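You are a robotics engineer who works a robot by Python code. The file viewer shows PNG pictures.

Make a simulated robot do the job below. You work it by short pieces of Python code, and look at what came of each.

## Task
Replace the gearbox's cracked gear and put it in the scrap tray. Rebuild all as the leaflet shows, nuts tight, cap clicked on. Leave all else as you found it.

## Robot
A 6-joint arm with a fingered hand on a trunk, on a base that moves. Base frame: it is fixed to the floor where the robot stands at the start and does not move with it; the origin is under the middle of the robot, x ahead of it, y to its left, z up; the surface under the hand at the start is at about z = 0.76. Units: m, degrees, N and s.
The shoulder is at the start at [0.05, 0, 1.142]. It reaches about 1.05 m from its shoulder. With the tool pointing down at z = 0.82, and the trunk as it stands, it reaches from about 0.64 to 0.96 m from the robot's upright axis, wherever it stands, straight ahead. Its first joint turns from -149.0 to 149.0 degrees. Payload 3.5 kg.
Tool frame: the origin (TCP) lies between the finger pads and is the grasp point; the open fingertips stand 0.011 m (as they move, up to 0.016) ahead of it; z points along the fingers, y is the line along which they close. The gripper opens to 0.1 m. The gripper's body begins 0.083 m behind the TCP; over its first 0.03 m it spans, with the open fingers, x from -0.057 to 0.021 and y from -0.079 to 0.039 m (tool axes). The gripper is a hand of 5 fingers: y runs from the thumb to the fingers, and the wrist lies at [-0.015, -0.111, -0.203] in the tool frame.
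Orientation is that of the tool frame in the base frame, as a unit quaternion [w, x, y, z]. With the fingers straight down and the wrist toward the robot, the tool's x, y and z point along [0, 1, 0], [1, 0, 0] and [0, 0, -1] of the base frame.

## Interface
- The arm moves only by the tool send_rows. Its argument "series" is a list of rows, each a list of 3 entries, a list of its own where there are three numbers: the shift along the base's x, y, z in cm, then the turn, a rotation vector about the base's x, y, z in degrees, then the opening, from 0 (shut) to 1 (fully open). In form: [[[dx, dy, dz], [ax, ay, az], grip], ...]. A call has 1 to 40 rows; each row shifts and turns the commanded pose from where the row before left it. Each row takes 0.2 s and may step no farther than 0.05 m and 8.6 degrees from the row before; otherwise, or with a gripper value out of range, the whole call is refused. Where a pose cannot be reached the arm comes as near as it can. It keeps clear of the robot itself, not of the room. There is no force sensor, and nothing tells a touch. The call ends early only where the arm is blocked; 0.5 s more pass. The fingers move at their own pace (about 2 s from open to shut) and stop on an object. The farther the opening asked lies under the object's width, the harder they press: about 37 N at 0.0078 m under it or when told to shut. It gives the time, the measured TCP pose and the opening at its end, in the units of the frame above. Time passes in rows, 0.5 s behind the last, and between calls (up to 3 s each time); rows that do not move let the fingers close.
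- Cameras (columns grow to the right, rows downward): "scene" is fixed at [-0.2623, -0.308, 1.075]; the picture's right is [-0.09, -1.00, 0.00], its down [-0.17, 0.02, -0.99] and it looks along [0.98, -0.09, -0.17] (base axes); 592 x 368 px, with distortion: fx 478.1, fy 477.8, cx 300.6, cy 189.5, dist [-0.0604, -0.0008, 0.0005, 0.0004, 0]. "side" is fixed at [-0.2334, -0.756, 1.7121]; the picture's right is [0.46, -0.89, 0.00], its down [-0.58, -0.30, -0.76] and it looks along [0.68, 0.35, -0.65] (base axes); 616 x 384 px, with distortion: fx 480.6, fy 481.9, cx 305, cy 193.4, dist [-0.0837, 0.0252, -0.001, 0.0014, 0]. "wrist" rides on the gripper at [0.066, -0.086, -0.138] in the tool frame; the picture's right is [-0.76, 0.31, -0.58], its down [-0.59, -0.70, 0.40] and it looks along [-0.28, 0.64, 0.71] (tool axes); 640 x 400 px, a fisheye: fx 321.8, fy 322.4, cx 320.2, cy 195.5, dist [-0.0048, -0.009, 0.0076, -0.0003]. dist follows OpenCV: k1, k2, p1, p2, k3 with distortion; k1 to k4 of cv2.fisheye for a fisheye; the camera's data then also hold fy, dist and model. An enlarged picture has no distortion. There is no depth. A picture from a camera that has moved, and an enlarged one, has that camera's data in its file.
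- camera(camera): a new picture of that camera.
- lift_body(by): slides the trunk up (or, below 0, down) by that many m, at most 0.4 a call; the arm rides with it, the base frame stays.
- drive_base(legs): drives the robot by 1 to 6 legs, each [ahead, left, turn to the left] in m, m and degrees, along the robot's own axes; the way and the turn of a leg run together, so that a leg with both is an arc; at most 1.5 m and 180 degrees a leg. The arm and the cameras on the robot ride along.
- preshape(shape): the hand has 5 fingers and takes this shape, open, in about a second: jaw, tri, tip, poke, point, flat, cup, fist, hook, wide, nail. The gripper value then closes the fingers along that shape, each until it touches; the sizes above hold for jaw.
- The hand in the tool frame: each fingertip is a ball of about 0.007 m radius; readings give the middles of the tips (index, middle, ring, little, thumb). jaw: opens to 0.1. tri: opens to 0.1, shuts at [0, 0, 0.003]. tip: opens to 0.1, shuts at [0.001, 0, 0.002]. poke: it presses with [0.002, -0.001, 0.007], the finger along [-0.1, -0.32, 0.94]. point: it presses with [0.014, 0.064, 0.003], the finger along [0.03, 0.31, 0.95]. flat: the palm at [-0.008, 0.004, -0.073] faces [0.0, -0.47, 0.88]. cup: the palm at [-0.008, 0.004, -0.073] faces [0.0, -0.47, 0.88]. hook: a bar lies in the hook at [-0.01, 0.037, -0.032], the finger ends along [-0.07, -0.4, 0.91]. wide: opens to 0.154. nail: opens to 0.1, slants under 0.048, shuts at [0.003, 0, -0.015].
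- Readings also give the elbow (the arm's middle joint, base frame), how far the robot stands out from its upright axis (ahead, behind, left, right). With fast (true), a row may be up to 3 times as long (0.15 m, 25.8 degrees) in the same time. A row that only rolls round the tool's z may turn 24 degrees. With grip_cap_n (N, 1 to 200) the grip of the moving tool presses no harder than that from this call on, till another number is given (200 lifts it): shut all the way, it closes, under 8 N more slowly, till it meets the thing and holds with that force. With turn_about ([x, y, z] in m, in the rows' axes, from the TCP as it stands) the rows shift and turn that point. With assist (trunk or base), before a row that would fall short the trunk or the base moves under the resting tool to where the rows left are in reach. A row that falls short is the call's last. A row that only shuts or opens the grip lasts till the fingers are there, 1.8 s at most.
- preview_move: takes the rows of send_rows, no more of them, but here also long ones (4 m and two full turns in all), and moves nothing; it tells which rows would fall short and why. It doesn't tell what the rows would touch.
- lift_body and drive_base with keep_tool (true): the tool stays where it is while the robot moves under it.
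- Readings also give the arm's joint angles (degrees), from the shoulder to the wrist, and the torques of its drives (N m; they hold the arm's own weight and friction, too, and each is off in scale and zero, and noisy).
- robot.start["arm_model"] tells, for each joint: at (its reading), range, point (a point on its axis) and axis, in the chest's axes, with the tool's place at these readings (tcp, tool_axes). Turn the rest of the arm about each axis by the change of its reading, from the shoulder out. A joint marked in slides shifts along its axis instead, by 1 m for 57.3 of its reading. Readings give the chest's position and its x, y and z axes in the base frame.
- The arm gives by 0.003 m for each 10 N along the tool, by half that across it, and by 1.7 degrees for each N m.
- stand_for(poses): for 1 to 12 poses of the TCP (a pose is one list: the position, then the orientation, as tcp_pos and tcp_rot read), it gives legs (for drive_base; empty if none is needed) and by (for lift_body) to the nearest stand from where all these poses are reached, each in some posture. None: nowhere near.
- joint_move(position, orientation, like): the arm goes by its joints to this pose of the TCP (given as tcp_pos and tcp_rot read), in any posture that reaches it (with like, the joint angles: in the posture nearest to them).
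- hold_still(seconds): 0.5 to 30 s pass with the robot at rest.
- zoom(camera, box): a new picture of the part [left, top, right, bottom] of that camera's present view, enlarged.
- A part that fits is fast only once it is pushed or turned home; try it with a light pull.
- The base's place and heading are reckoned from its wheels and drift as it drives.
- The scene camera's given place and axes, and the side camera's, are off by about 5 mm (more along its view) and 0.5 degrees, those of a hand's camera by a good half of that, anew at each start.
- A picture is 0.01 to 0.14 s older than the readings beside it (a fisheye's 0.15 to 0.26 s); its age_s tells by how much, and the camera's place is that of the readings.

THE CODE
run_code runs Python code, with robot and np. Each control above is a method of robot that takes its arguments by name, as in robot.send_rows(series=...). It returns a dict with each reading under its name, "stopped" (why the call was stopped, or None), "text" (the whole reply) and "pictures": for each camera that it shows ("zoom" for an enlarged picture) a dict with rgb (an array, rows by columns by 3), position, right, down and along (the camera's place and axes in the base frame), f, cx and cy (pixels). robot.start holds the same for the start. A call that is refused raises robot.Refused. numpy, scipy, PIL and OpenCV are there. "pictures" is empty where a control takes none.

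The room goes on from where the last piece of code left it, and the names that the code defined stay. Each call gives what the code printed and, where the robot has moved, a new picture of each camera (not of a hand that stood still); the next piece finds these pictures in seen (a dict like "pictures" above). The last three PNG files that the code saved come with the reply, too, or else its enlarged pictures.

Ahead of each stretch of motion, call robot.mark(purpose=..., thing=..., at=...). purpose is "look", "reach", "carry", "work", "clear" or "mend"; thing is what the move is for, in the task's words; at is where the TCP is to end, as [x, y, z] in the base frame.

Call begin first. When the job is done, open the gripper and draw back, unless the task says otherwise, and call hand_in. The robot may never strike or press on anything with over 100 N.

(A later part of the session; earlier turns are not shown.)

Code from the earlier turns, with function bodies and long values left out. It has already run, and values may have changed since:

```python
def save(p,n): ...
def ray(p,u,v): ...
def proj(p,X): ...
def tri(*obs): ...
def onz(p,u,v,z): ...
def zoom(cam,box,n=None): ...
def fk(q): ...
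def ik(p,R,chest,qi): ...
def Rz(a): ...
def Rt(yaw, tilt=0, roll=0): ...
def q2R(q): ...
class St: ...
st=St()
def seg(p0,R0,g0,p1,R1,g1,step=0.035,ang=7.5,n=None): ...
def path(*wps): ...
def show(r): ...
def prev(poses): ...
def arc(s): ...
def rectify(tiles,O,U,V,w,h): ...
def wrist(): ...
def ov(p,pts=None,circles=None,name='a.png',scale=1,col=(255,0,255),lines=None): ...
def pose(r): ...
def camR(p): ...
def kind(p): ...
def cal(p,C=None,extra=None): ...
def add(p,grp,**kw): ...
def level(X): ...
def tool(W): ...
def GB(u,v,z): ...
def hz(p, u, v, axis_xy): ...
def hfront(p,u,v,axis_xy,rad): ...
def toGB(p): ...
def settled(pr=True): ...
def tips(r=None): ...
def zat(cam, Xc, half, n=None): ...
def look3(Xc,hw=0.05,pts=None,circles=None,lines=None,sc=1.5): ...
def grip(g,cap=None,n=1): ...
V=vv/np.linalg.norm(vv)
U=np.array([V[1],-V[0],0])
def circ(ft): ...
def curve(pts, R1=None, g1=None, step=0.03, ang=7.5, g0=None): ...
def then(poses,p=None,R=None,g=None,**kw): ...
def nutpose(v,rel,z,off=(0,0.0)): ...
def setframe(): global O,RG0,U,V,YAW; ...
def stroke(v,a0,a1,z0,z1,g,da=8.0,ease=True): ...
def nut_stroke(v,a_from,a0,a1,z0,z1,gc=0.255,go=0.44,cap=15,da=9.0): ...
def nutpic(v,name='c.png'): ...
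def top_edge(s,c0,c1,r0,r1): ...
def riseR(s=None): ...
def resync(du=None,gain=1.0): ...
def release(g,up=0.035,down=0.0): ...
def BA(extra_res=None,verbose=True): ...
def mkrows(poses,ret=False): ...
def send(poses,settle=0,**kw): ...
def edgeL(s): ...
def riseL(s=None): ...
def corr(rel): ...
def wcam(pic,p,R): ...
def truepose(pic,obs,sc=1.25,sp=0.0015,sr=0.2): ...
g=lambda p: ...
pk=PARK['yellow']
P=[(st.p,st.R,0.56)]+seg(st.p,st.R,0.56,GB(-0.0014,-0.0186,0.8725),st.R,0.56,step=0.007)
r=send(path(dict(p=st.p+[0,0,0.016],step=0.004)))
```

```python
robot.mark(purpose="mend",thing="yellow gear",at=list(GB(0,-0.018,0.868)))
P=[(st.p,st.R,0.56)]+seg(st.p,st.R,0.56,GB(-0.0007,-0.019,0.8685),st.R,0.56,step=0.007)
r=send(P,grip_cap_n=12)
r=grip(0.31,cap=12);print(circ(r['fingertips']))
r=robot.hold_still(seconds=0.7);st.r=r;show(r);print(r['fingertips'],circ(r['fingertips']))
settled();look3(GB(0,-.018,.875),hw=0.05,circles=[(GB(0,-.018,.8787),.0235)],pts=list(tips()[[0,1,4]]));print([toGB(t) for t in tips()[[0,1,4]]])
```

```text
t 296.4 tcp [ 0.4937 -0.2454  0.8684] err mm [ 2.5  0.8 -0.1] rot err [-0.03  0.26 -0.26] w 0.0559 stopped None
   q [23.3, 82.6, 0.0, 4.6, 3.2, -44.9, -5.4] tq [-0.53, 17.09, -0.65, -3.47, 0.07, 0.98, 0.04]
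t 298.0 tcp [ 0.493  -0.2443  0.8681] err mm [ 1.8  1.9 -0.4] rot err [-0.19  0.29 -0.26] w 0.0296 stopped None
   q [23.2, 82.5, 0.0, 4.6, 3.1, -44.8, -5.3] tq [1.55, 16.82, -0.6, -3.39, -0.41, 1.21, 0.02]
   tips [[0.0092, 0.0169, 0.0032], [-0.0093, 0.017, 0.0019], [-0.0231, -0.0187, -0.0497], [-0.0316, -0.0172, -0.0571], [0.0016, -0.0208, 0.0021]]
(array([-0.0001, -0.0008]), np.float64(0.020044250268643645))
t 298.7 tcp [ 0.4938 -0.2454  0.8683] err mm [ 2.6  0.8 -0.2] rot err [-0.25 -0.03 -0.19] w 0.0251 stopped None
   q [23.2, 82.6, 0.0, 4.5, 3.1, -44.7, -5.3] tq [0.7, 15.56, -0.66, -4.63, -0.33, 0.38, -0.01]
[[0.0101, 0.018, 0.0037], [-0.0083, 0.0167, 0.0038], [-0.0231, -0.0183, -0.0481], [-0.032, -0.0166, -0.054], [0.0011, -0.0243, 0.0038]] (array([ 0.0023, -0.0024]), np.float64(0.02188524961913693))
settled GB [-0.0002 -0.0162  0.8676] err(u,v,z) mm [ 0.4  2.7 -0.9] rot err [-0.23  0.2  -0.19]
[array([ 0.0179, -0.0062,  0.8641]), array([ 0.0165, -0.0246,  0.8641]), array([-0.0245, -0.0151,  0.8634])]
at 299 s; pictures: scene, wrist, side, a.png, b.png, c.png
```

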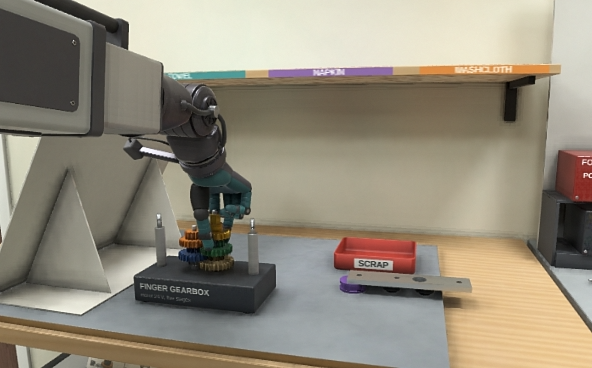

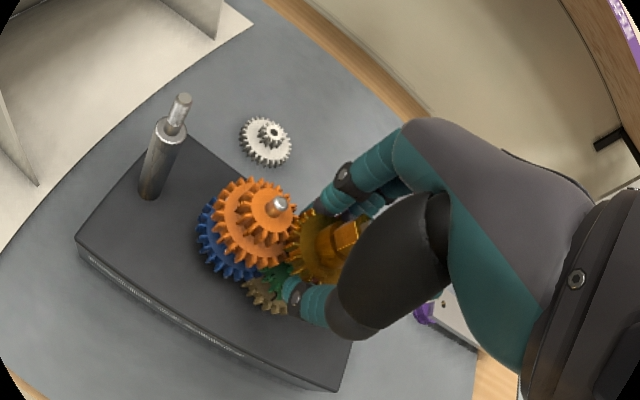

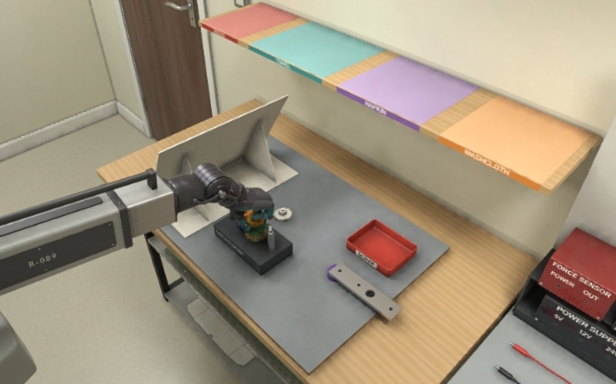

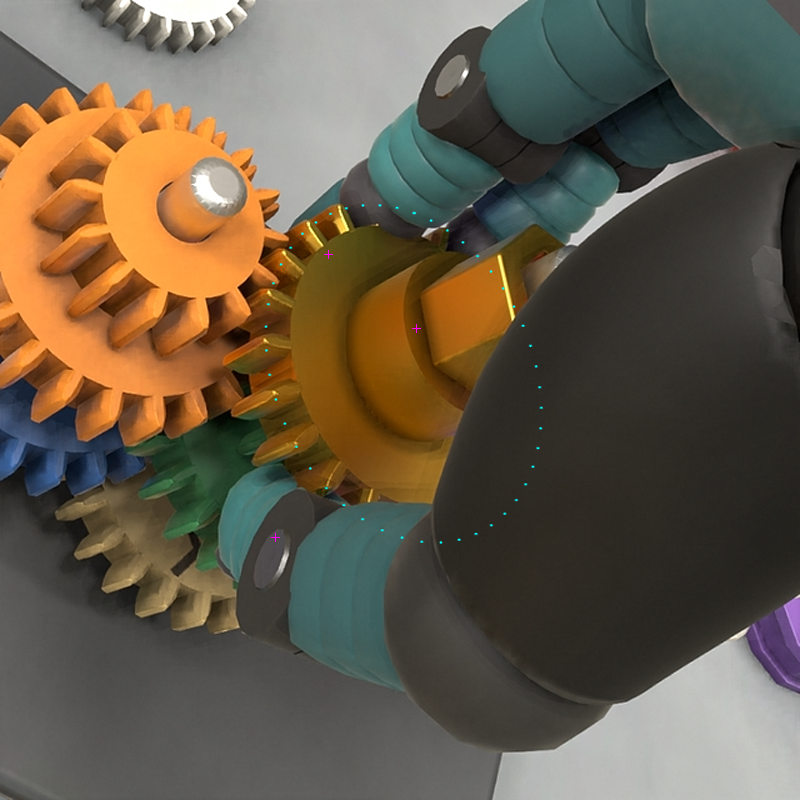

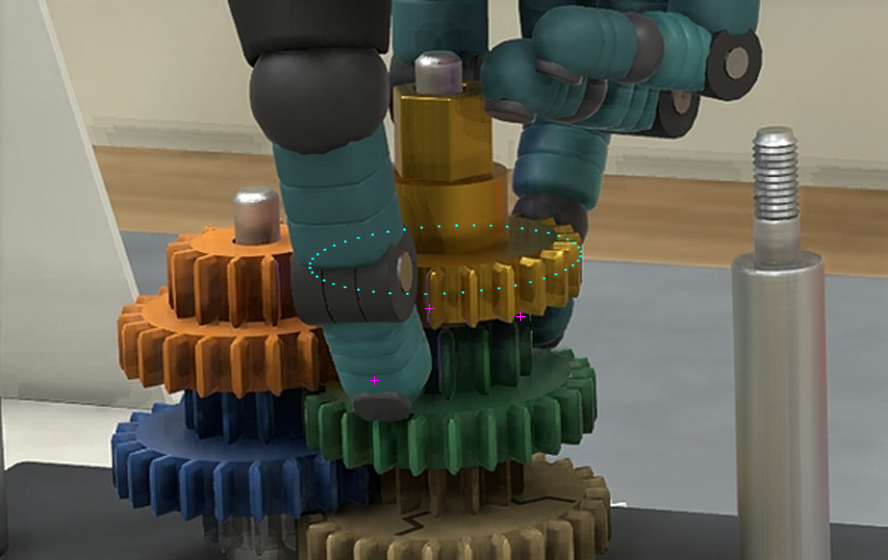

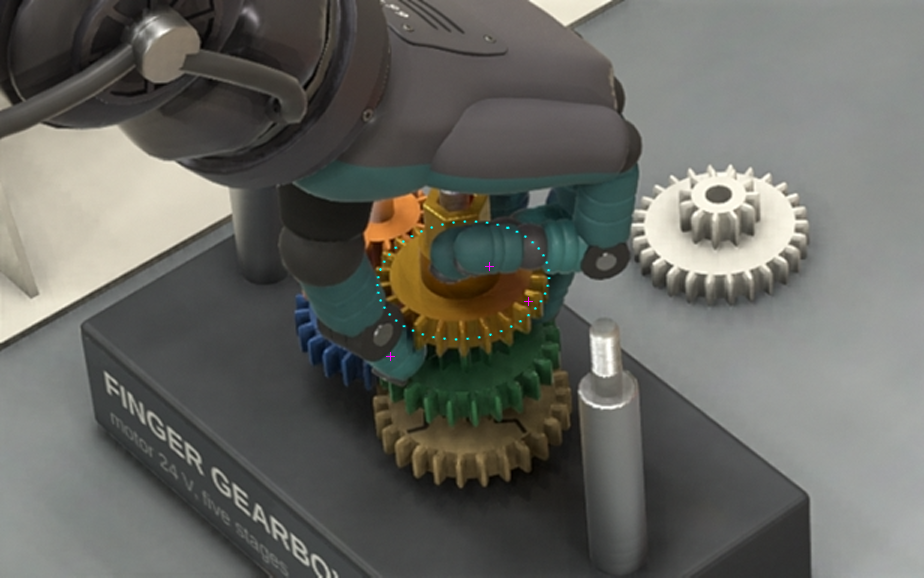

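```python
robot.mark(purpose="carry",thing="yellow gear",at=list(GB(pk[0],pk[1],0.785)))
r=send(path(dict(p=st.p+[0,0,0.02]-0.0012*V-0.0005*U,step=0.003)));print(r['fingertips'],circ(r['fingertips']))
settled();look3(GB(0,-.018,.895),hw=0.05,circles=[(GB(0,-.018,.9017),.0235)],pts=list(tips()[[0,1,4]]));print([toGB(t) for t in tips()[[0,1,4]]])
```

```text
t 300.8 tcp [ 0.493  -0.2488  0.8869] err mm [ 2.7 -1.6 -1.6] rot err [-0.22  0.13 -0.26] w 0.024 stopped None
   q [23.4, 84.4, 0.0, 4.5, 3.1, -46.7, -5.4] tq [0.42, 17.92, -0.59, -5.47, -0.19, 0.7, 0.01]
[[0.0101, 0.018, 0.0037], [-0.0087, 0.0163, 0.0036], [-0.0232, -0.0182, -0.0428], [-0.0314, -0.0163, -0.0496], [-0.0002, -0.0246, 0.0034]] (array([ 0.0025, -0.0027]), np.float64(0.02205876379911498))
settled GB [ 0.0015 -0.0207  0.8868] err(u,v,z) mm [ 2.7 -0.5 -1.7] rot err [-0.18  0.32 -0.2 ]
[array([ 0.0195, -0.0107,  0.8832]), array([ 0.0178, -0.0295,  0.8834]), array([-0.0231, -0.0209,  0.883 ])]
at 301 s; pictures: scene, wrist, side, a.png, b.png, c.png
```

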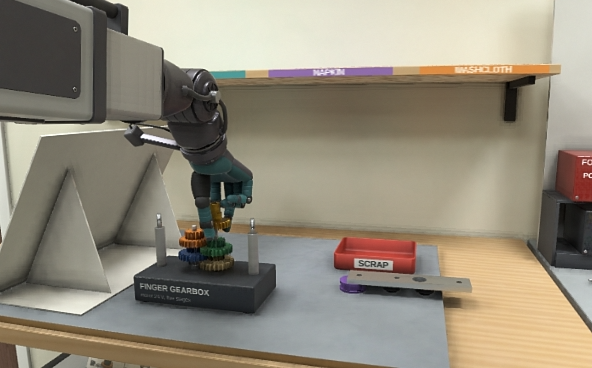

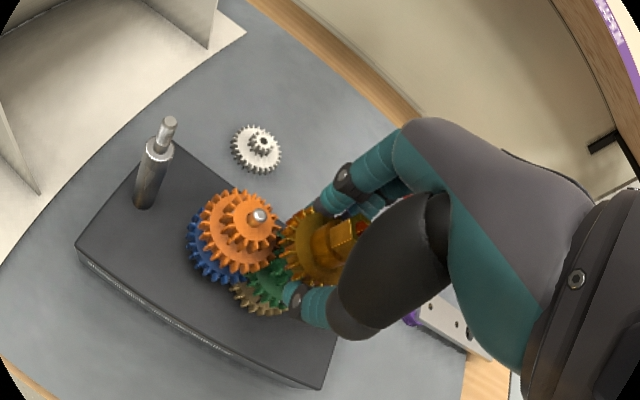

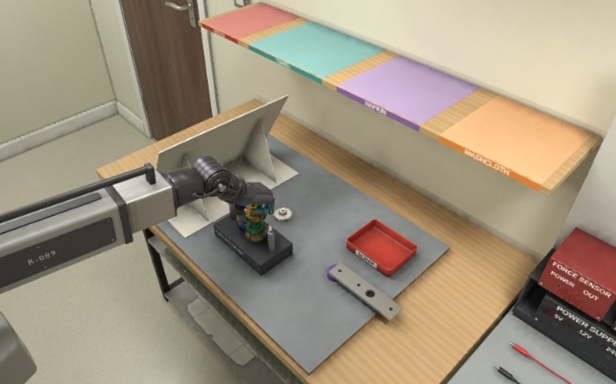

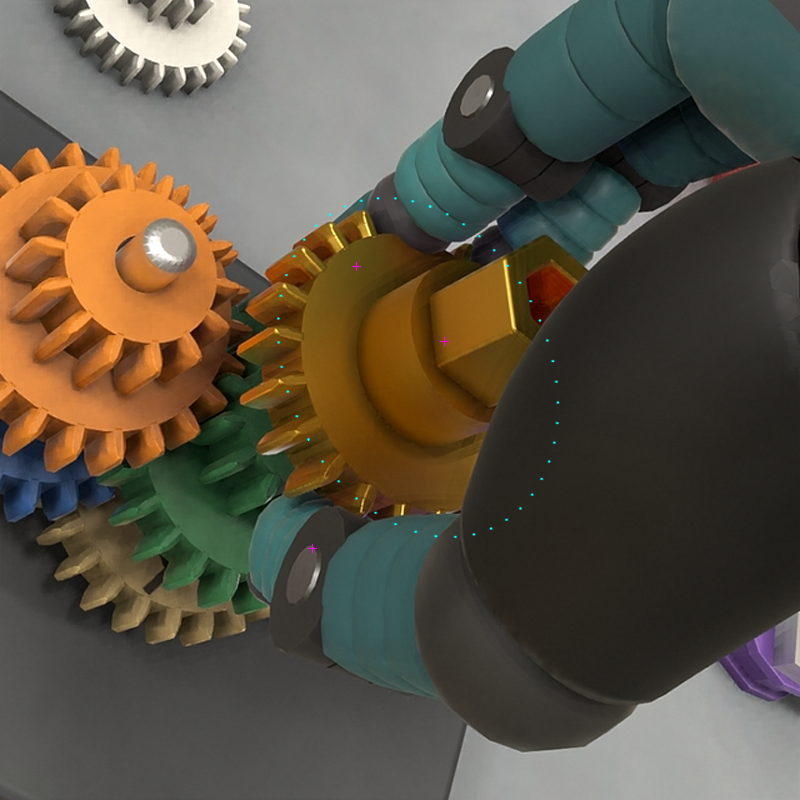

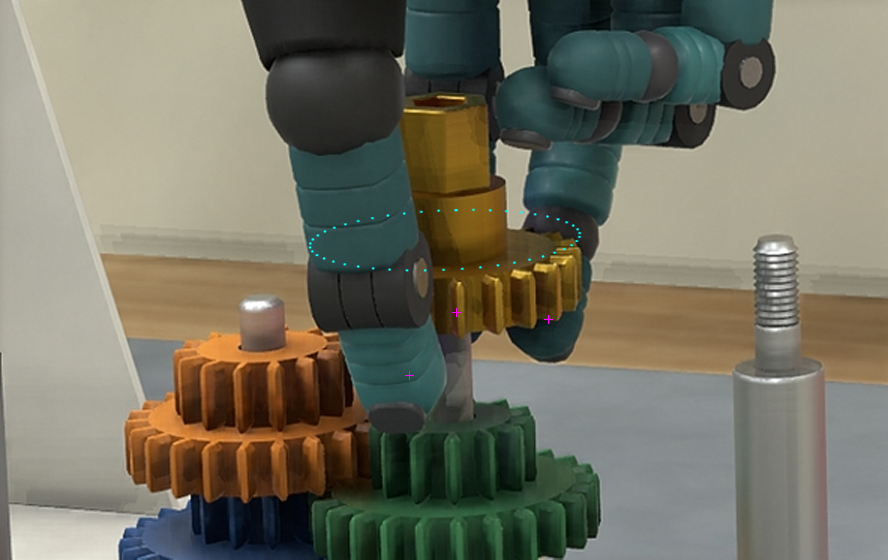

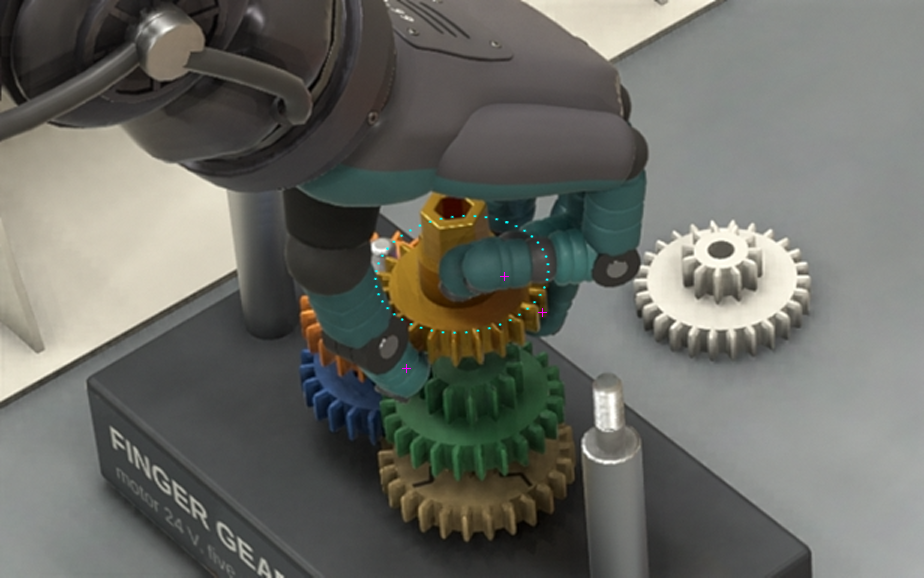

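```python
def loads(r=None):
    r=r or st.r;q=r['joint angles'];t=r['joint torques']
    b4=np.interp(q[1],[78,82.7,85,87,89.5,91],[-5.4,-3.35,-2.0,-1.15,-0.05,0.4])
    print('   push on hand: out %.1f N, left %.1f N, J2 %.1f'%(b4-t[3],(t[0]+0.65)/0.67,t[1]))
r=grip(0.36,cap=2);print(circ(r['fingertips']));loads()
r=robot.hold_still(seconds=0.7);st.r=r;show(r);print(r['fingertips'],circ(r['fingertips']));loads()
settled();look3(GB(0,-.018,.895),hw=0.05,circles=[(GB(0,-.018,.899),.0235)],pts=list(tips()[[0,1,4]]));print([toGB(t) for t in tips()[[0,1,4]]])
```

```text
t 303.0 tcp [ 0.4928 -0.2476  0.8886] err mm [ 2.5 -0.4  0.1] rot err [-0.25 -0.03 -0.19] w 0.038 stopped None
   q [23.5, 84.6, 0.0, 4.4, 3.2, -46.8, -5.5] tq [-0.79, 15.76, -0.7, -2.12, 0.06, 0.89, 0.08]
   tips [[0.0078, 0.0248, 0.0039], [-0.009, 0.0255, 0.0042], [-0.0236, -0.0164, -0.0408], [-0.0335, -0.0161, -0.0494], [0.0002, -0.0246, 0.0016]]
(array([-0.0016,  0.001 ]), np.float64(0.0256265832241469))
   push on hand: out -0.1 N, left -0.2 N, J2 15.8
t 303.7 tcp [ 0.4929 -0.2476  0.8881] err mm [ 2.6 -0.4 -0.4] rot err [-0.25 -0.03 -0.19] w 0.0372 stopped None
   q [23.5, 84.5, 0.0, 4.4, 3.2, -46.7, -5.5] tq [-0.59, 16.34, -0.71, -2.49, 0.05, 0.82, 0.04]
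[[0.0078, 0.0248, 0.0039], [-0.0099, 0.0244, 0.0043], [-0.0236, -0.0164, -0.0408], [-0.0332, -0.0162, -0.0487], [-0.0001, -0.0261, 0.0021]] (array([-0.0005,  0.    ]), np.float64(0.026127292154366853))
   push on hand: out 0.2 N, left 0.1 N, J2 16.3
settled GB [ 0.0003 -0.0214  0.8877] err(u,v,z) mm [ 1.5 -1.2 -0.8] rot err [-0.22  0.17 -0.25]
[array([ 0.0252, -0.0137,  0.8841]), array([ 0.0247, -0.0314,  0.8838]), array([-0.0258, -0.0214,  0.8852])]
at 304 s; pictures: scene, wrist, side, a.png, b.png, c.png
```

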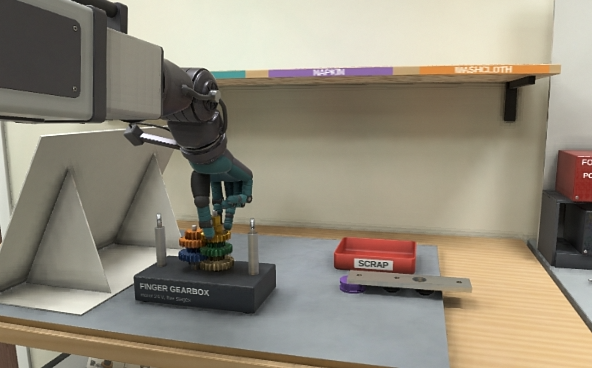

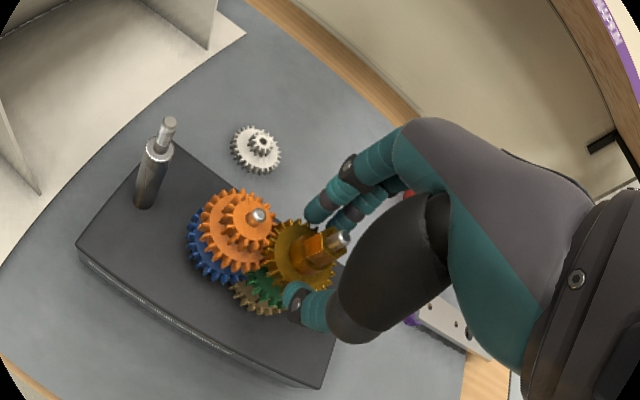

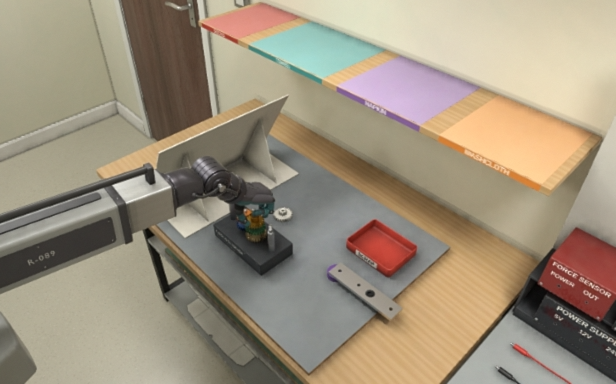

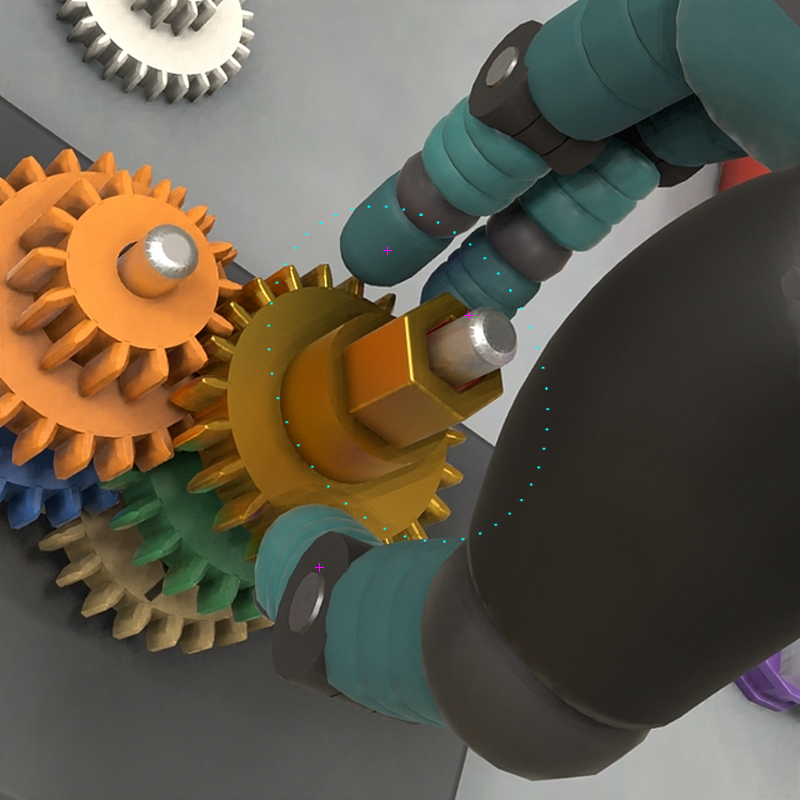

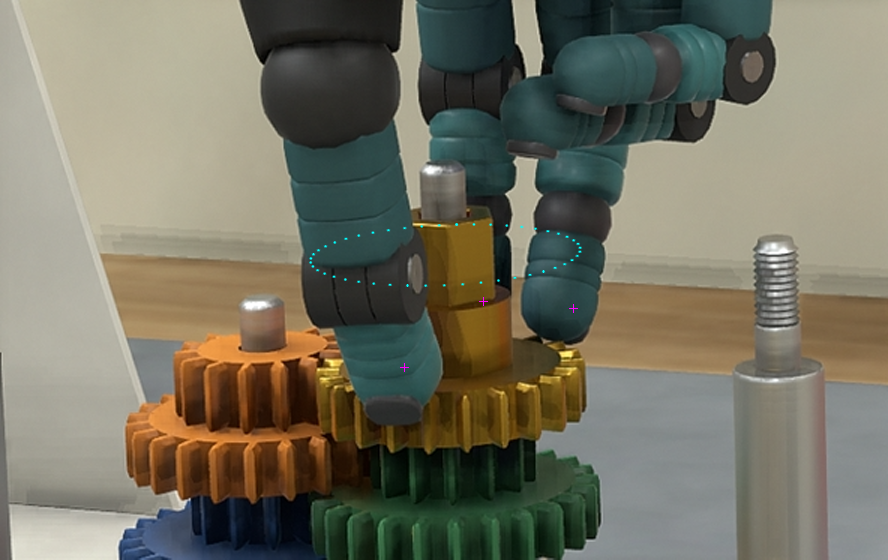

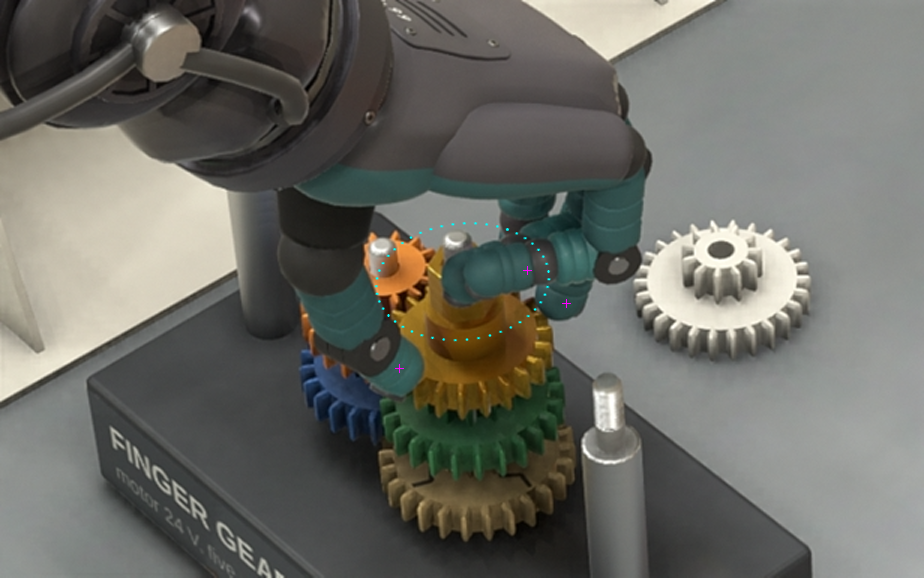

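```python
robot.mark(purpose="mend",thing="yellow gear",at=list(GB(0,-0.018,0.877)))
def brief(r):
    f=np.array(r['fingertips'])*1000;c,R=circ(r['fingertips'])
    print('t',r['t'],'w',r['width'],'y',f[[0,1,4],1].round(1),'x',f[[0,1,4],0].round(1),'z',f[[0,1,4],2].round(1),'ring',f[2,2].round(1),'c',(c*1000).round(1),'R',round(R*1000,1),end='');loads(r)
P=[(st.p,st.R,0.54)]+seg(st.p,st.R,0.54,GB(-0.001,-0.0185,0.8775),st.R,0.54,step=0.006)
r=send(P,grip_cap_n=5)
r=send([(st.p,st.R,0.0)],grip_cap_n=5);brief(r)
for k in range(4):
    r=robot.hold_still(seconds=0.5);st.r=r;brief(r)
settled();look3(GB(0,-.018,.878),hw=0.05,circles=[(GB(0,-.018,.8787),.0235)],pts=list(tips()[[0,1,4]]));print([toGB(t) for t in tips()[[0,1,4]]])
```

```text
t 305.1 tcp [ 0.4946 -0.2452  0.8749] err mm [ 3.5  0.4 -2.6] rot err [-0.25 -0.03 -0.19] w 0.0529 stopped None
   q [23.2, 83.3, 0.0, 4.5, 3.1, -45.5, -5.2] tq [-0.86, 17.21, -0.52, -3.21, 0.04, 1.01, 0.05]
t 306.2 tcp [ 0.4944 -0.2466  0.8771] err mm [ 3.3 -1.  -0.4] rot err [-0.25 -0.03 -0.19] w 0.0392 stopped None
   q [23.2, 83.4, 0.0, 4.5, 3.0, -45.5, -5.2] tq [-1.59, 14.94, -0.78, -5.0, 0.39, 0.27, 0.15]
t 306.2 w 0.0392 y [ 21.2  25.  -34.4] x [ 9.3 -8.8  0.4] z [4.2 4.  3. ] ring -40.8 c [-5.6 -4.9] R 30.1   push on hand: out 2.1 N, left -1.4 N, J2 14.9
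t 306.7 w 0.0361 y [ 20.1  22.9 -28.5] x [ 7.9 -9.1  0.2] z [4.  3.  1.8] ring -44.7 c [-4.6 -2.8] R 26.1   push on hand: out 1.7 N, left -1.9 N, J2 15.3
t 307.2 w 0.0355 y [ 20.3  21.3 -28.5] x [ 9.1 -9.1  0.2] z [4.2 3.8 1.8] ring -50.1 c [-1.3 -3. ] R 25.5   push on hand: out 1.9 N, left -2.1 N, J2 15.8
t 307.8 w 0.0357 y [ 19.2  21.3 -28.5] x [ 9.  -9.1  0.2] z [3.3 3.8 1.8] ring -53.1 c [-2.8 -3.3] R 25.4   push on hand: out 1.9 N, left -2.0 N, J2 15.3
t 308.3 w 0.0357 y [ 19.2  21.3 -28.5] x [ 9.  -9.1  0.2] z [3.3 3.8 1.8] ring -53.1 c [-2.8 -3.3] R 25.4   push on hand: out 2.2 N, left -2.0 N, J2 15.4
settled GB [ 0.0002 -0.0169  0.876 ] err(u,v,z) mm [ 1.2  1.5 -1.5] rot err [-0.22  0.07 -0.13]
[array([ 0.0195, -0.008 ,  0.873 ]), array([ 0.0216, -0.0261,  0.8726]), array([-0.0282, -0.0167,  0.8737])]
at 308 s; pictures: scene, wrist, side, a.png, b.png, c.png
```

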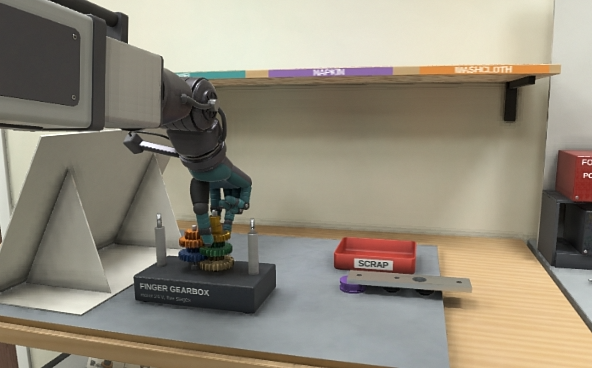

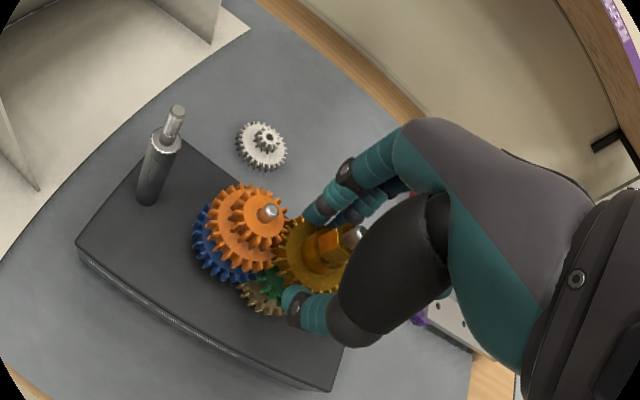

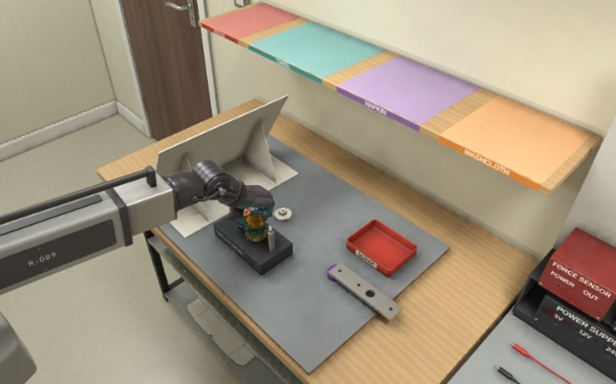

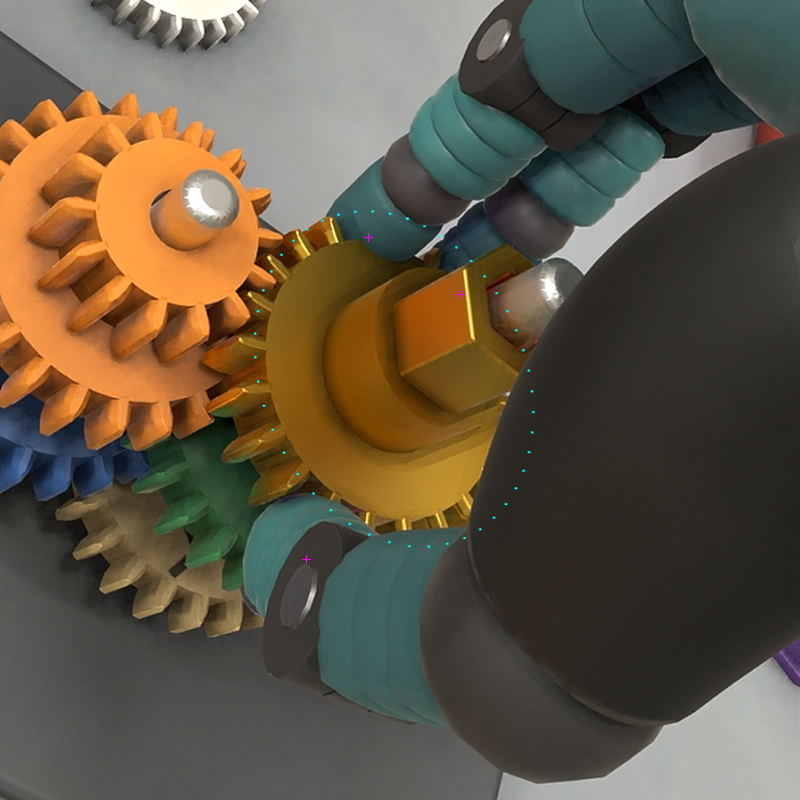

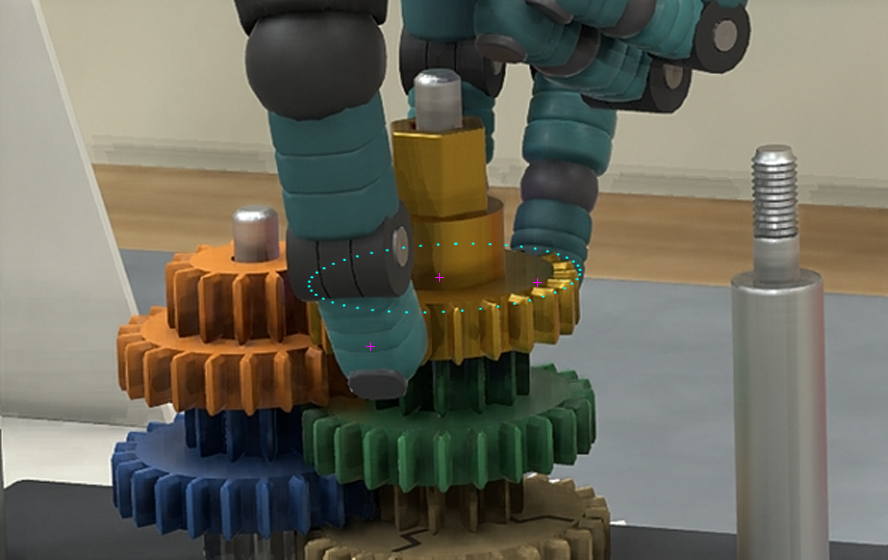

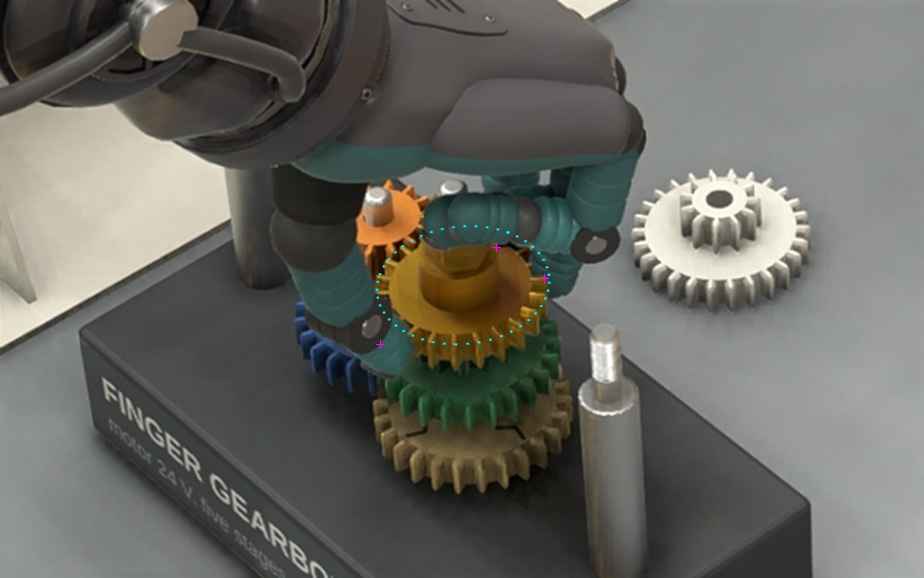

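```python
import io,contextlib
def quiet(f,*a,**k):
    with contextlib.redirect_stdout(io.StringIO()): return f(*a,**k)
for k in range(3):
    r=quiet(send,[(st.p+0.0015*U-0.0005*V,st.R,0.0)],settle=1);brief(r)
    q=r['joint angles'];b4=np.interp(q[1],[78,82.7,85,87,89.5,91],[-5.4,-3.35,-2.0,-1.15,-0.05,0.4])
    if b4-r['joint torques'][3]<0.5: break
r=robot.hold_still(seconds=0.5);st.r=r;brief(r)
settled();look3(GB(0,-.018,.878),hw=0.05,circles=[(GB(0,-.018,.8787),.0235)],pts=list(tips()[[0,1,4]]));print([toGB(t) for t in tips()[[0,1,4]]])
```

```text
t 309.1 w 0.0342 y [ 19.2  21.3 -28.5] x [ 8.2 -9.1  0.3] z [4.4 3.8 3. ] ring -53.1 c [-3.3 -3.4] R 25.4   push on hand: out 0.7 N, left -1.6 N, J2 16.0
t 310.0 w 0.0328 y [ 18.3  21.2 -27.5] x [ 8.3 -8.3  0.4] z [2.7 2.8 3.2] ring -52.2 c [-4.  -3.2] R 24.7   push on hand: out 0.4 N, left -2.1 N, J2 15.5
t 310.5 w 0.0298 y [ 18.8  18.6 -26.9] x [ 8.8 -8.7 -1.2] z [4.  2.8 2.7] ring -51.5 c [ 0.3 -3.3] R 23.7   push on hand: out -0.6 N, left -2.3 N, J2 15.4
settled GB [ 0.0025 -0.0202  0.8773] err(u,v,z) mm [ 0.6 -0.7 -0.2] rot err [-0.27  0.18 -0.16]
[array([ 0.0214, -0.0115,  0.8736]), array([ 0.0212, -0.029 ,  0.8749]), array([-0.0243, -0.0213,  0.8742])]
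at 310 s; pictures: scene, wrist, side, a.png, b.png, c.png
```

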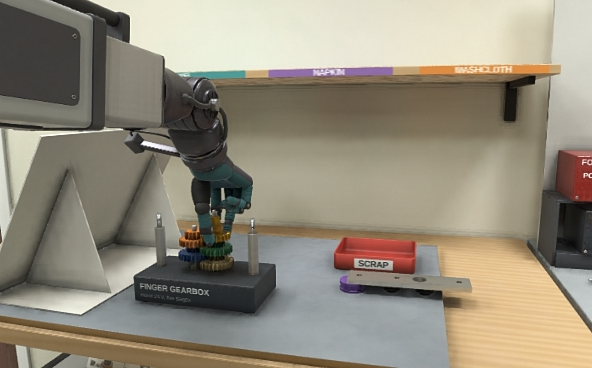

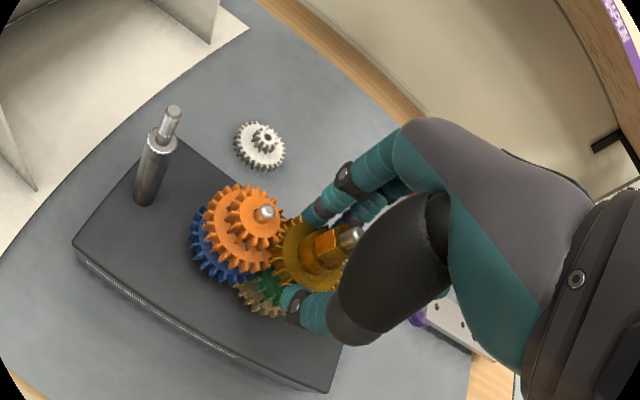

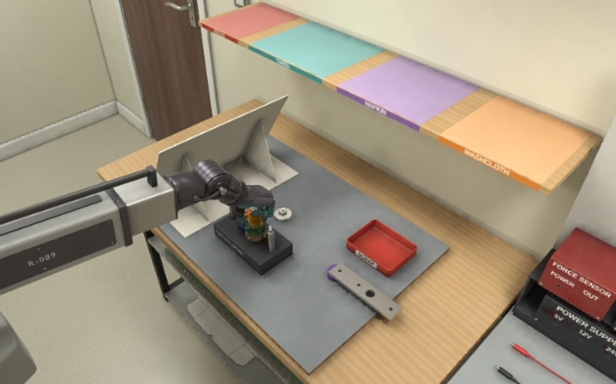

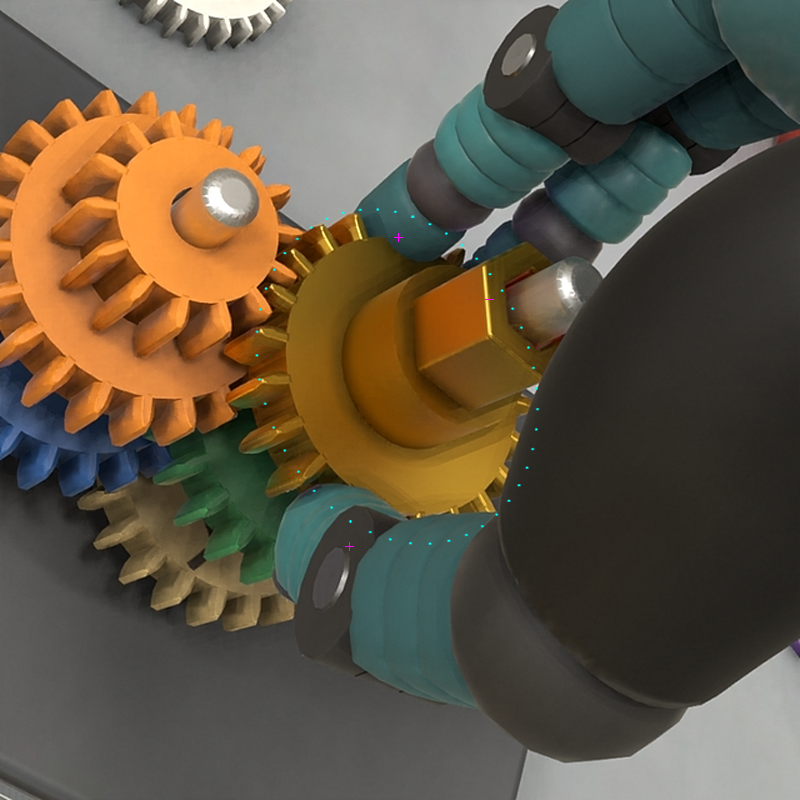

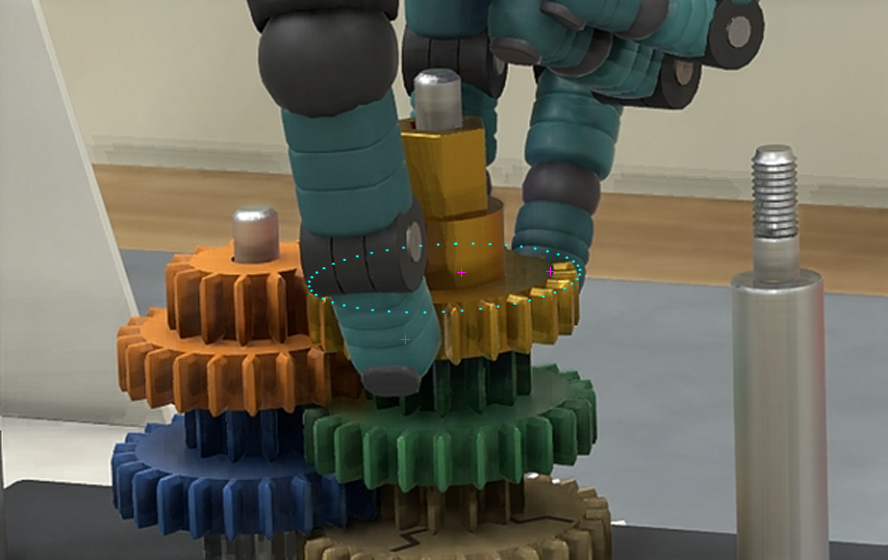

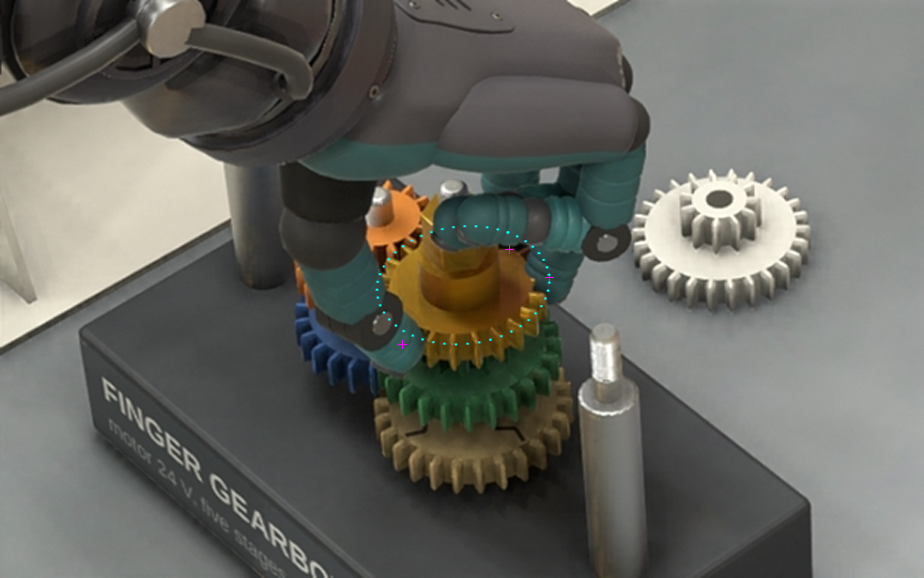

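```python
r=send(path(dict(p=st.p+[0,0,0.016],step=0.008)));brief(r)
r=robot.hold_still(seconds=0.5);st.r=r;brief(r)
settled();look3(GB(0,-.018,.89),hw=0.05,circles=[(GB(0,-.018,.8947),.0235)],pts=list(tips()[[0,1,4]]));print([toGB(t) for t in tips()[[0,1,4]]])
```

```text
t 311.4 tcp [ 0.495  -0.2474  0.8927] err mm [ 1.5  0.2 -0.8] rot err [-0.25 -0.03 -0.19] w 0.0288 stopped None
   q [23.4, 85.0, 0.0, 4.5, 3.1, -47.2, -5.3] tq [-1.29, 17.79, -0.69, -1.9, 0.24, 1.19, 0.08]
t 311.4 w 0.0288 y [ 16.6  17.5 -25.9] x [ 9.4 -9.8  0.2] z [4.3 4.2 2.9] ring -53.8 c [-1.2 -3.4] R 22.6   push on hand: out -0.1 N, left -1.0 N, J2 17.8
t 311.9 w 0.0263 y [ 16.6  17.5 -27.2] x [ 9.4 -9.8 -0.9] z [4.3 4.2 3.5] ring -53.8 c [-1.2 -4. ] R 23.2   push on hand: out 0.3 N, left -0.2 N, J2 17.9
settled GB [ 0.0034 -0.0202  0.8918] err(u,v,z) mm [ 1.5 -0.6 -1.7] rot err [-0.19  0.14 -0.2 ]
[array([ 0.0201, -0.0108,  0.8877]), array([ 0.021 , -0.03  ,  0.8879]), array([-0.0237, -0.021 ,  0.8878])]
at 312 s; pictures: scene, wrist, side, a.png, b.png, c.png
```

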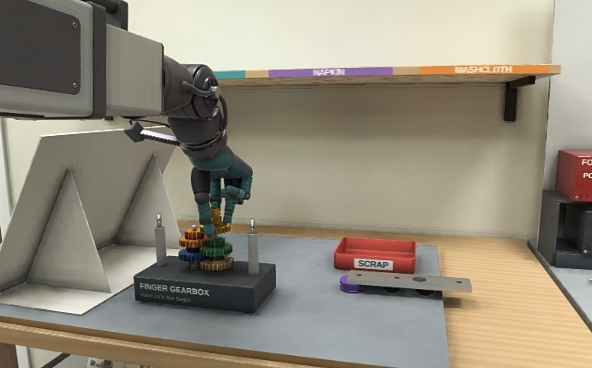

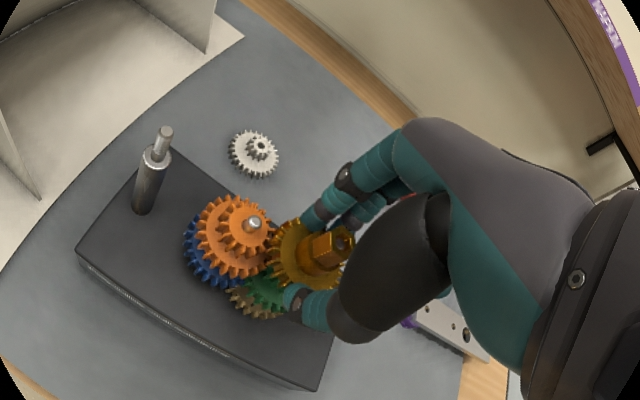

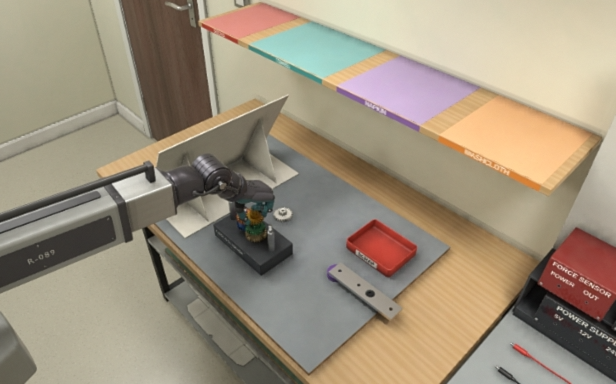

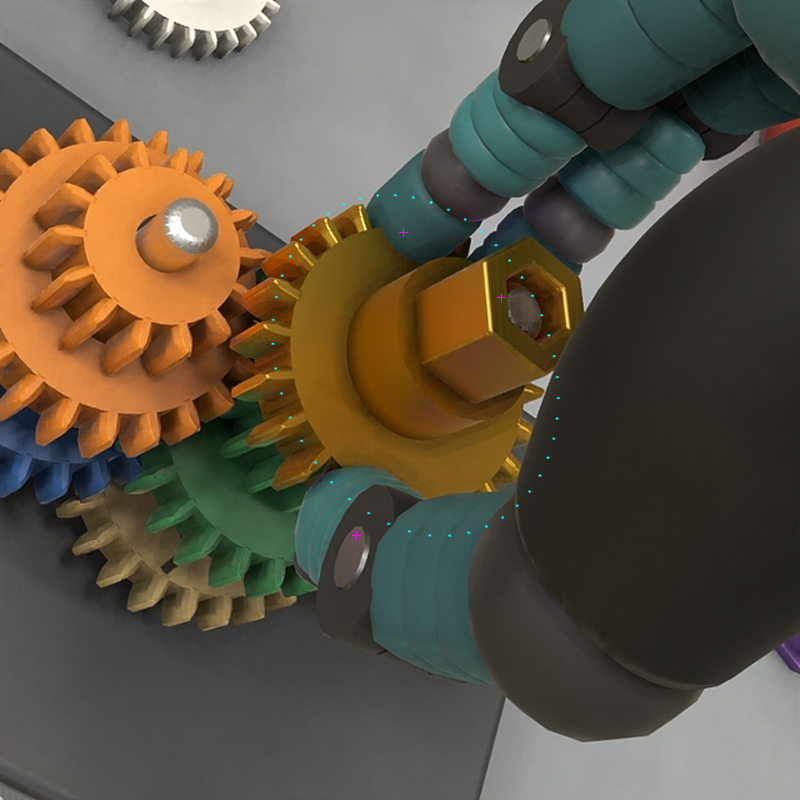

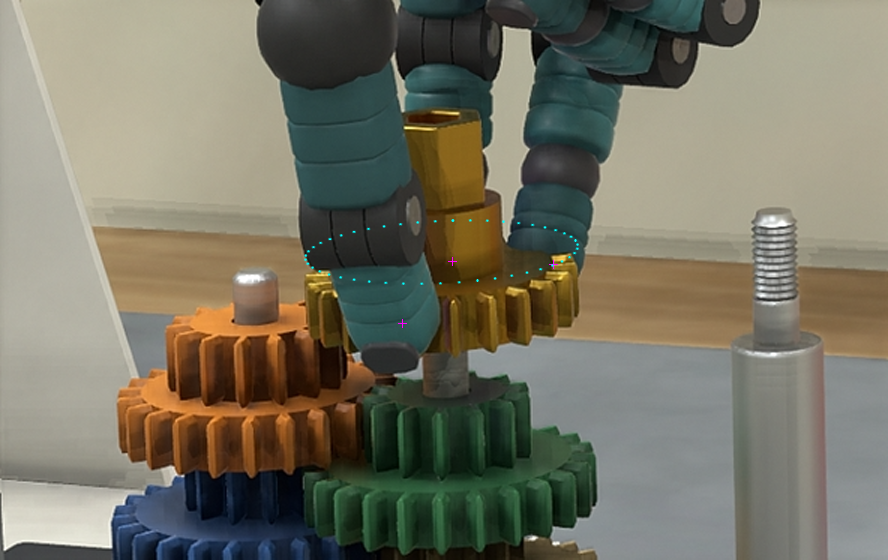

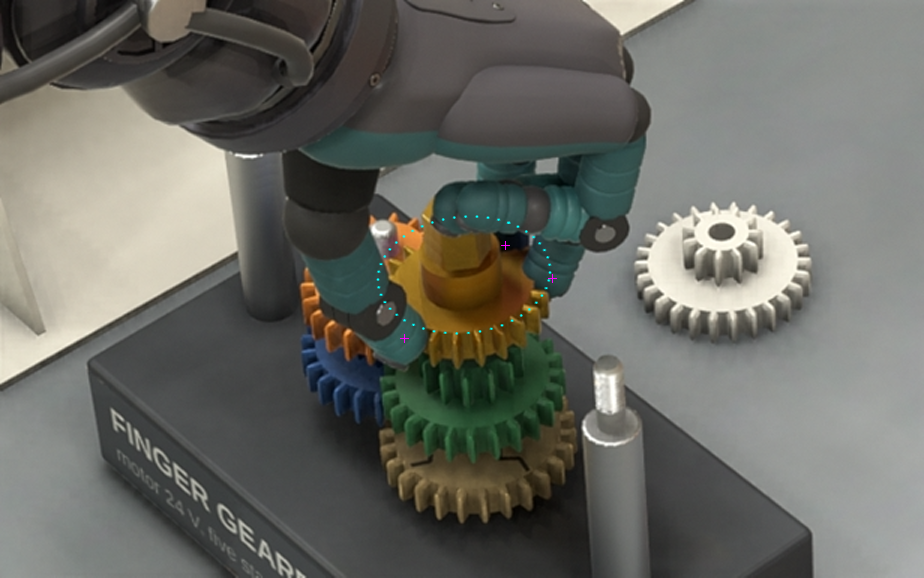

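```python
robot.mark(purpose="carry",thing="yellow gear",at=list(GB(pk[0],pk[1],0.785)))
r=send(path(dict(p=st.p+[0,0,0.029],step=0.006)));brief(r)
r=robot.hold_still(seconds=0.5);st.r=r;brief(r)
settled();look3(GB(0,-.018,.918),hw=0.05,circles=[(GB(0,-.018,st.mp[2]-0.0005),.0235)],pts=list(tips()[[0,1,4]]));print([toGB(t) for t in tips()[[0,1,4]]])
```

```text
t 313.4 tcp [ 0.4945 -0.2472  0.9198] err mm [ 1.   0.4 -2.7] rot err [-0.25 -0.03 -0.19] w 0.0263 stopped None
   q [23.3, 87.9, 0.0, 4.4, 2.9, -50.0, -5.0] tq [-2.61, 18.21, -0.64, -0.71, 0.65, 1.22, 0.15]
t 313.4 w 0.0263 y [ 16.   16.8 -27.2] x [ 8.8 -8.4 -0.9] z [3.9 4.1 3.5] ring -52.9 c [-0.8 -4.5] R 22.7   push on hand: out -0.0 N, left -2.9 N, J2 18.2
t 313.9 w 0.0263 y [ 16.   16.8 -27.2] x [ 8.8 -8.4 -0.9] z [3.9 4.1 3.5] ring -54.0 c [-0.8 -4.5] R 22.7   push on hand: out 0.1 N, left -2.9 N, J2 18.2
settled GB [ 0.003  -0.0181  0.9218] err(u,v,z) mm [ 1.   1.5 -0.7] rot err [-0.19  0.17 -0.17]
[array([ 0.0191, -0.0093,  0.9181]), array([ 0.0198, -0.0265,  0.918 ]), array([-0.0242, -0.0189,  0.9179])]
at 314 s; pictures: scene, wrist, side, a.png, b.png, c.png
```

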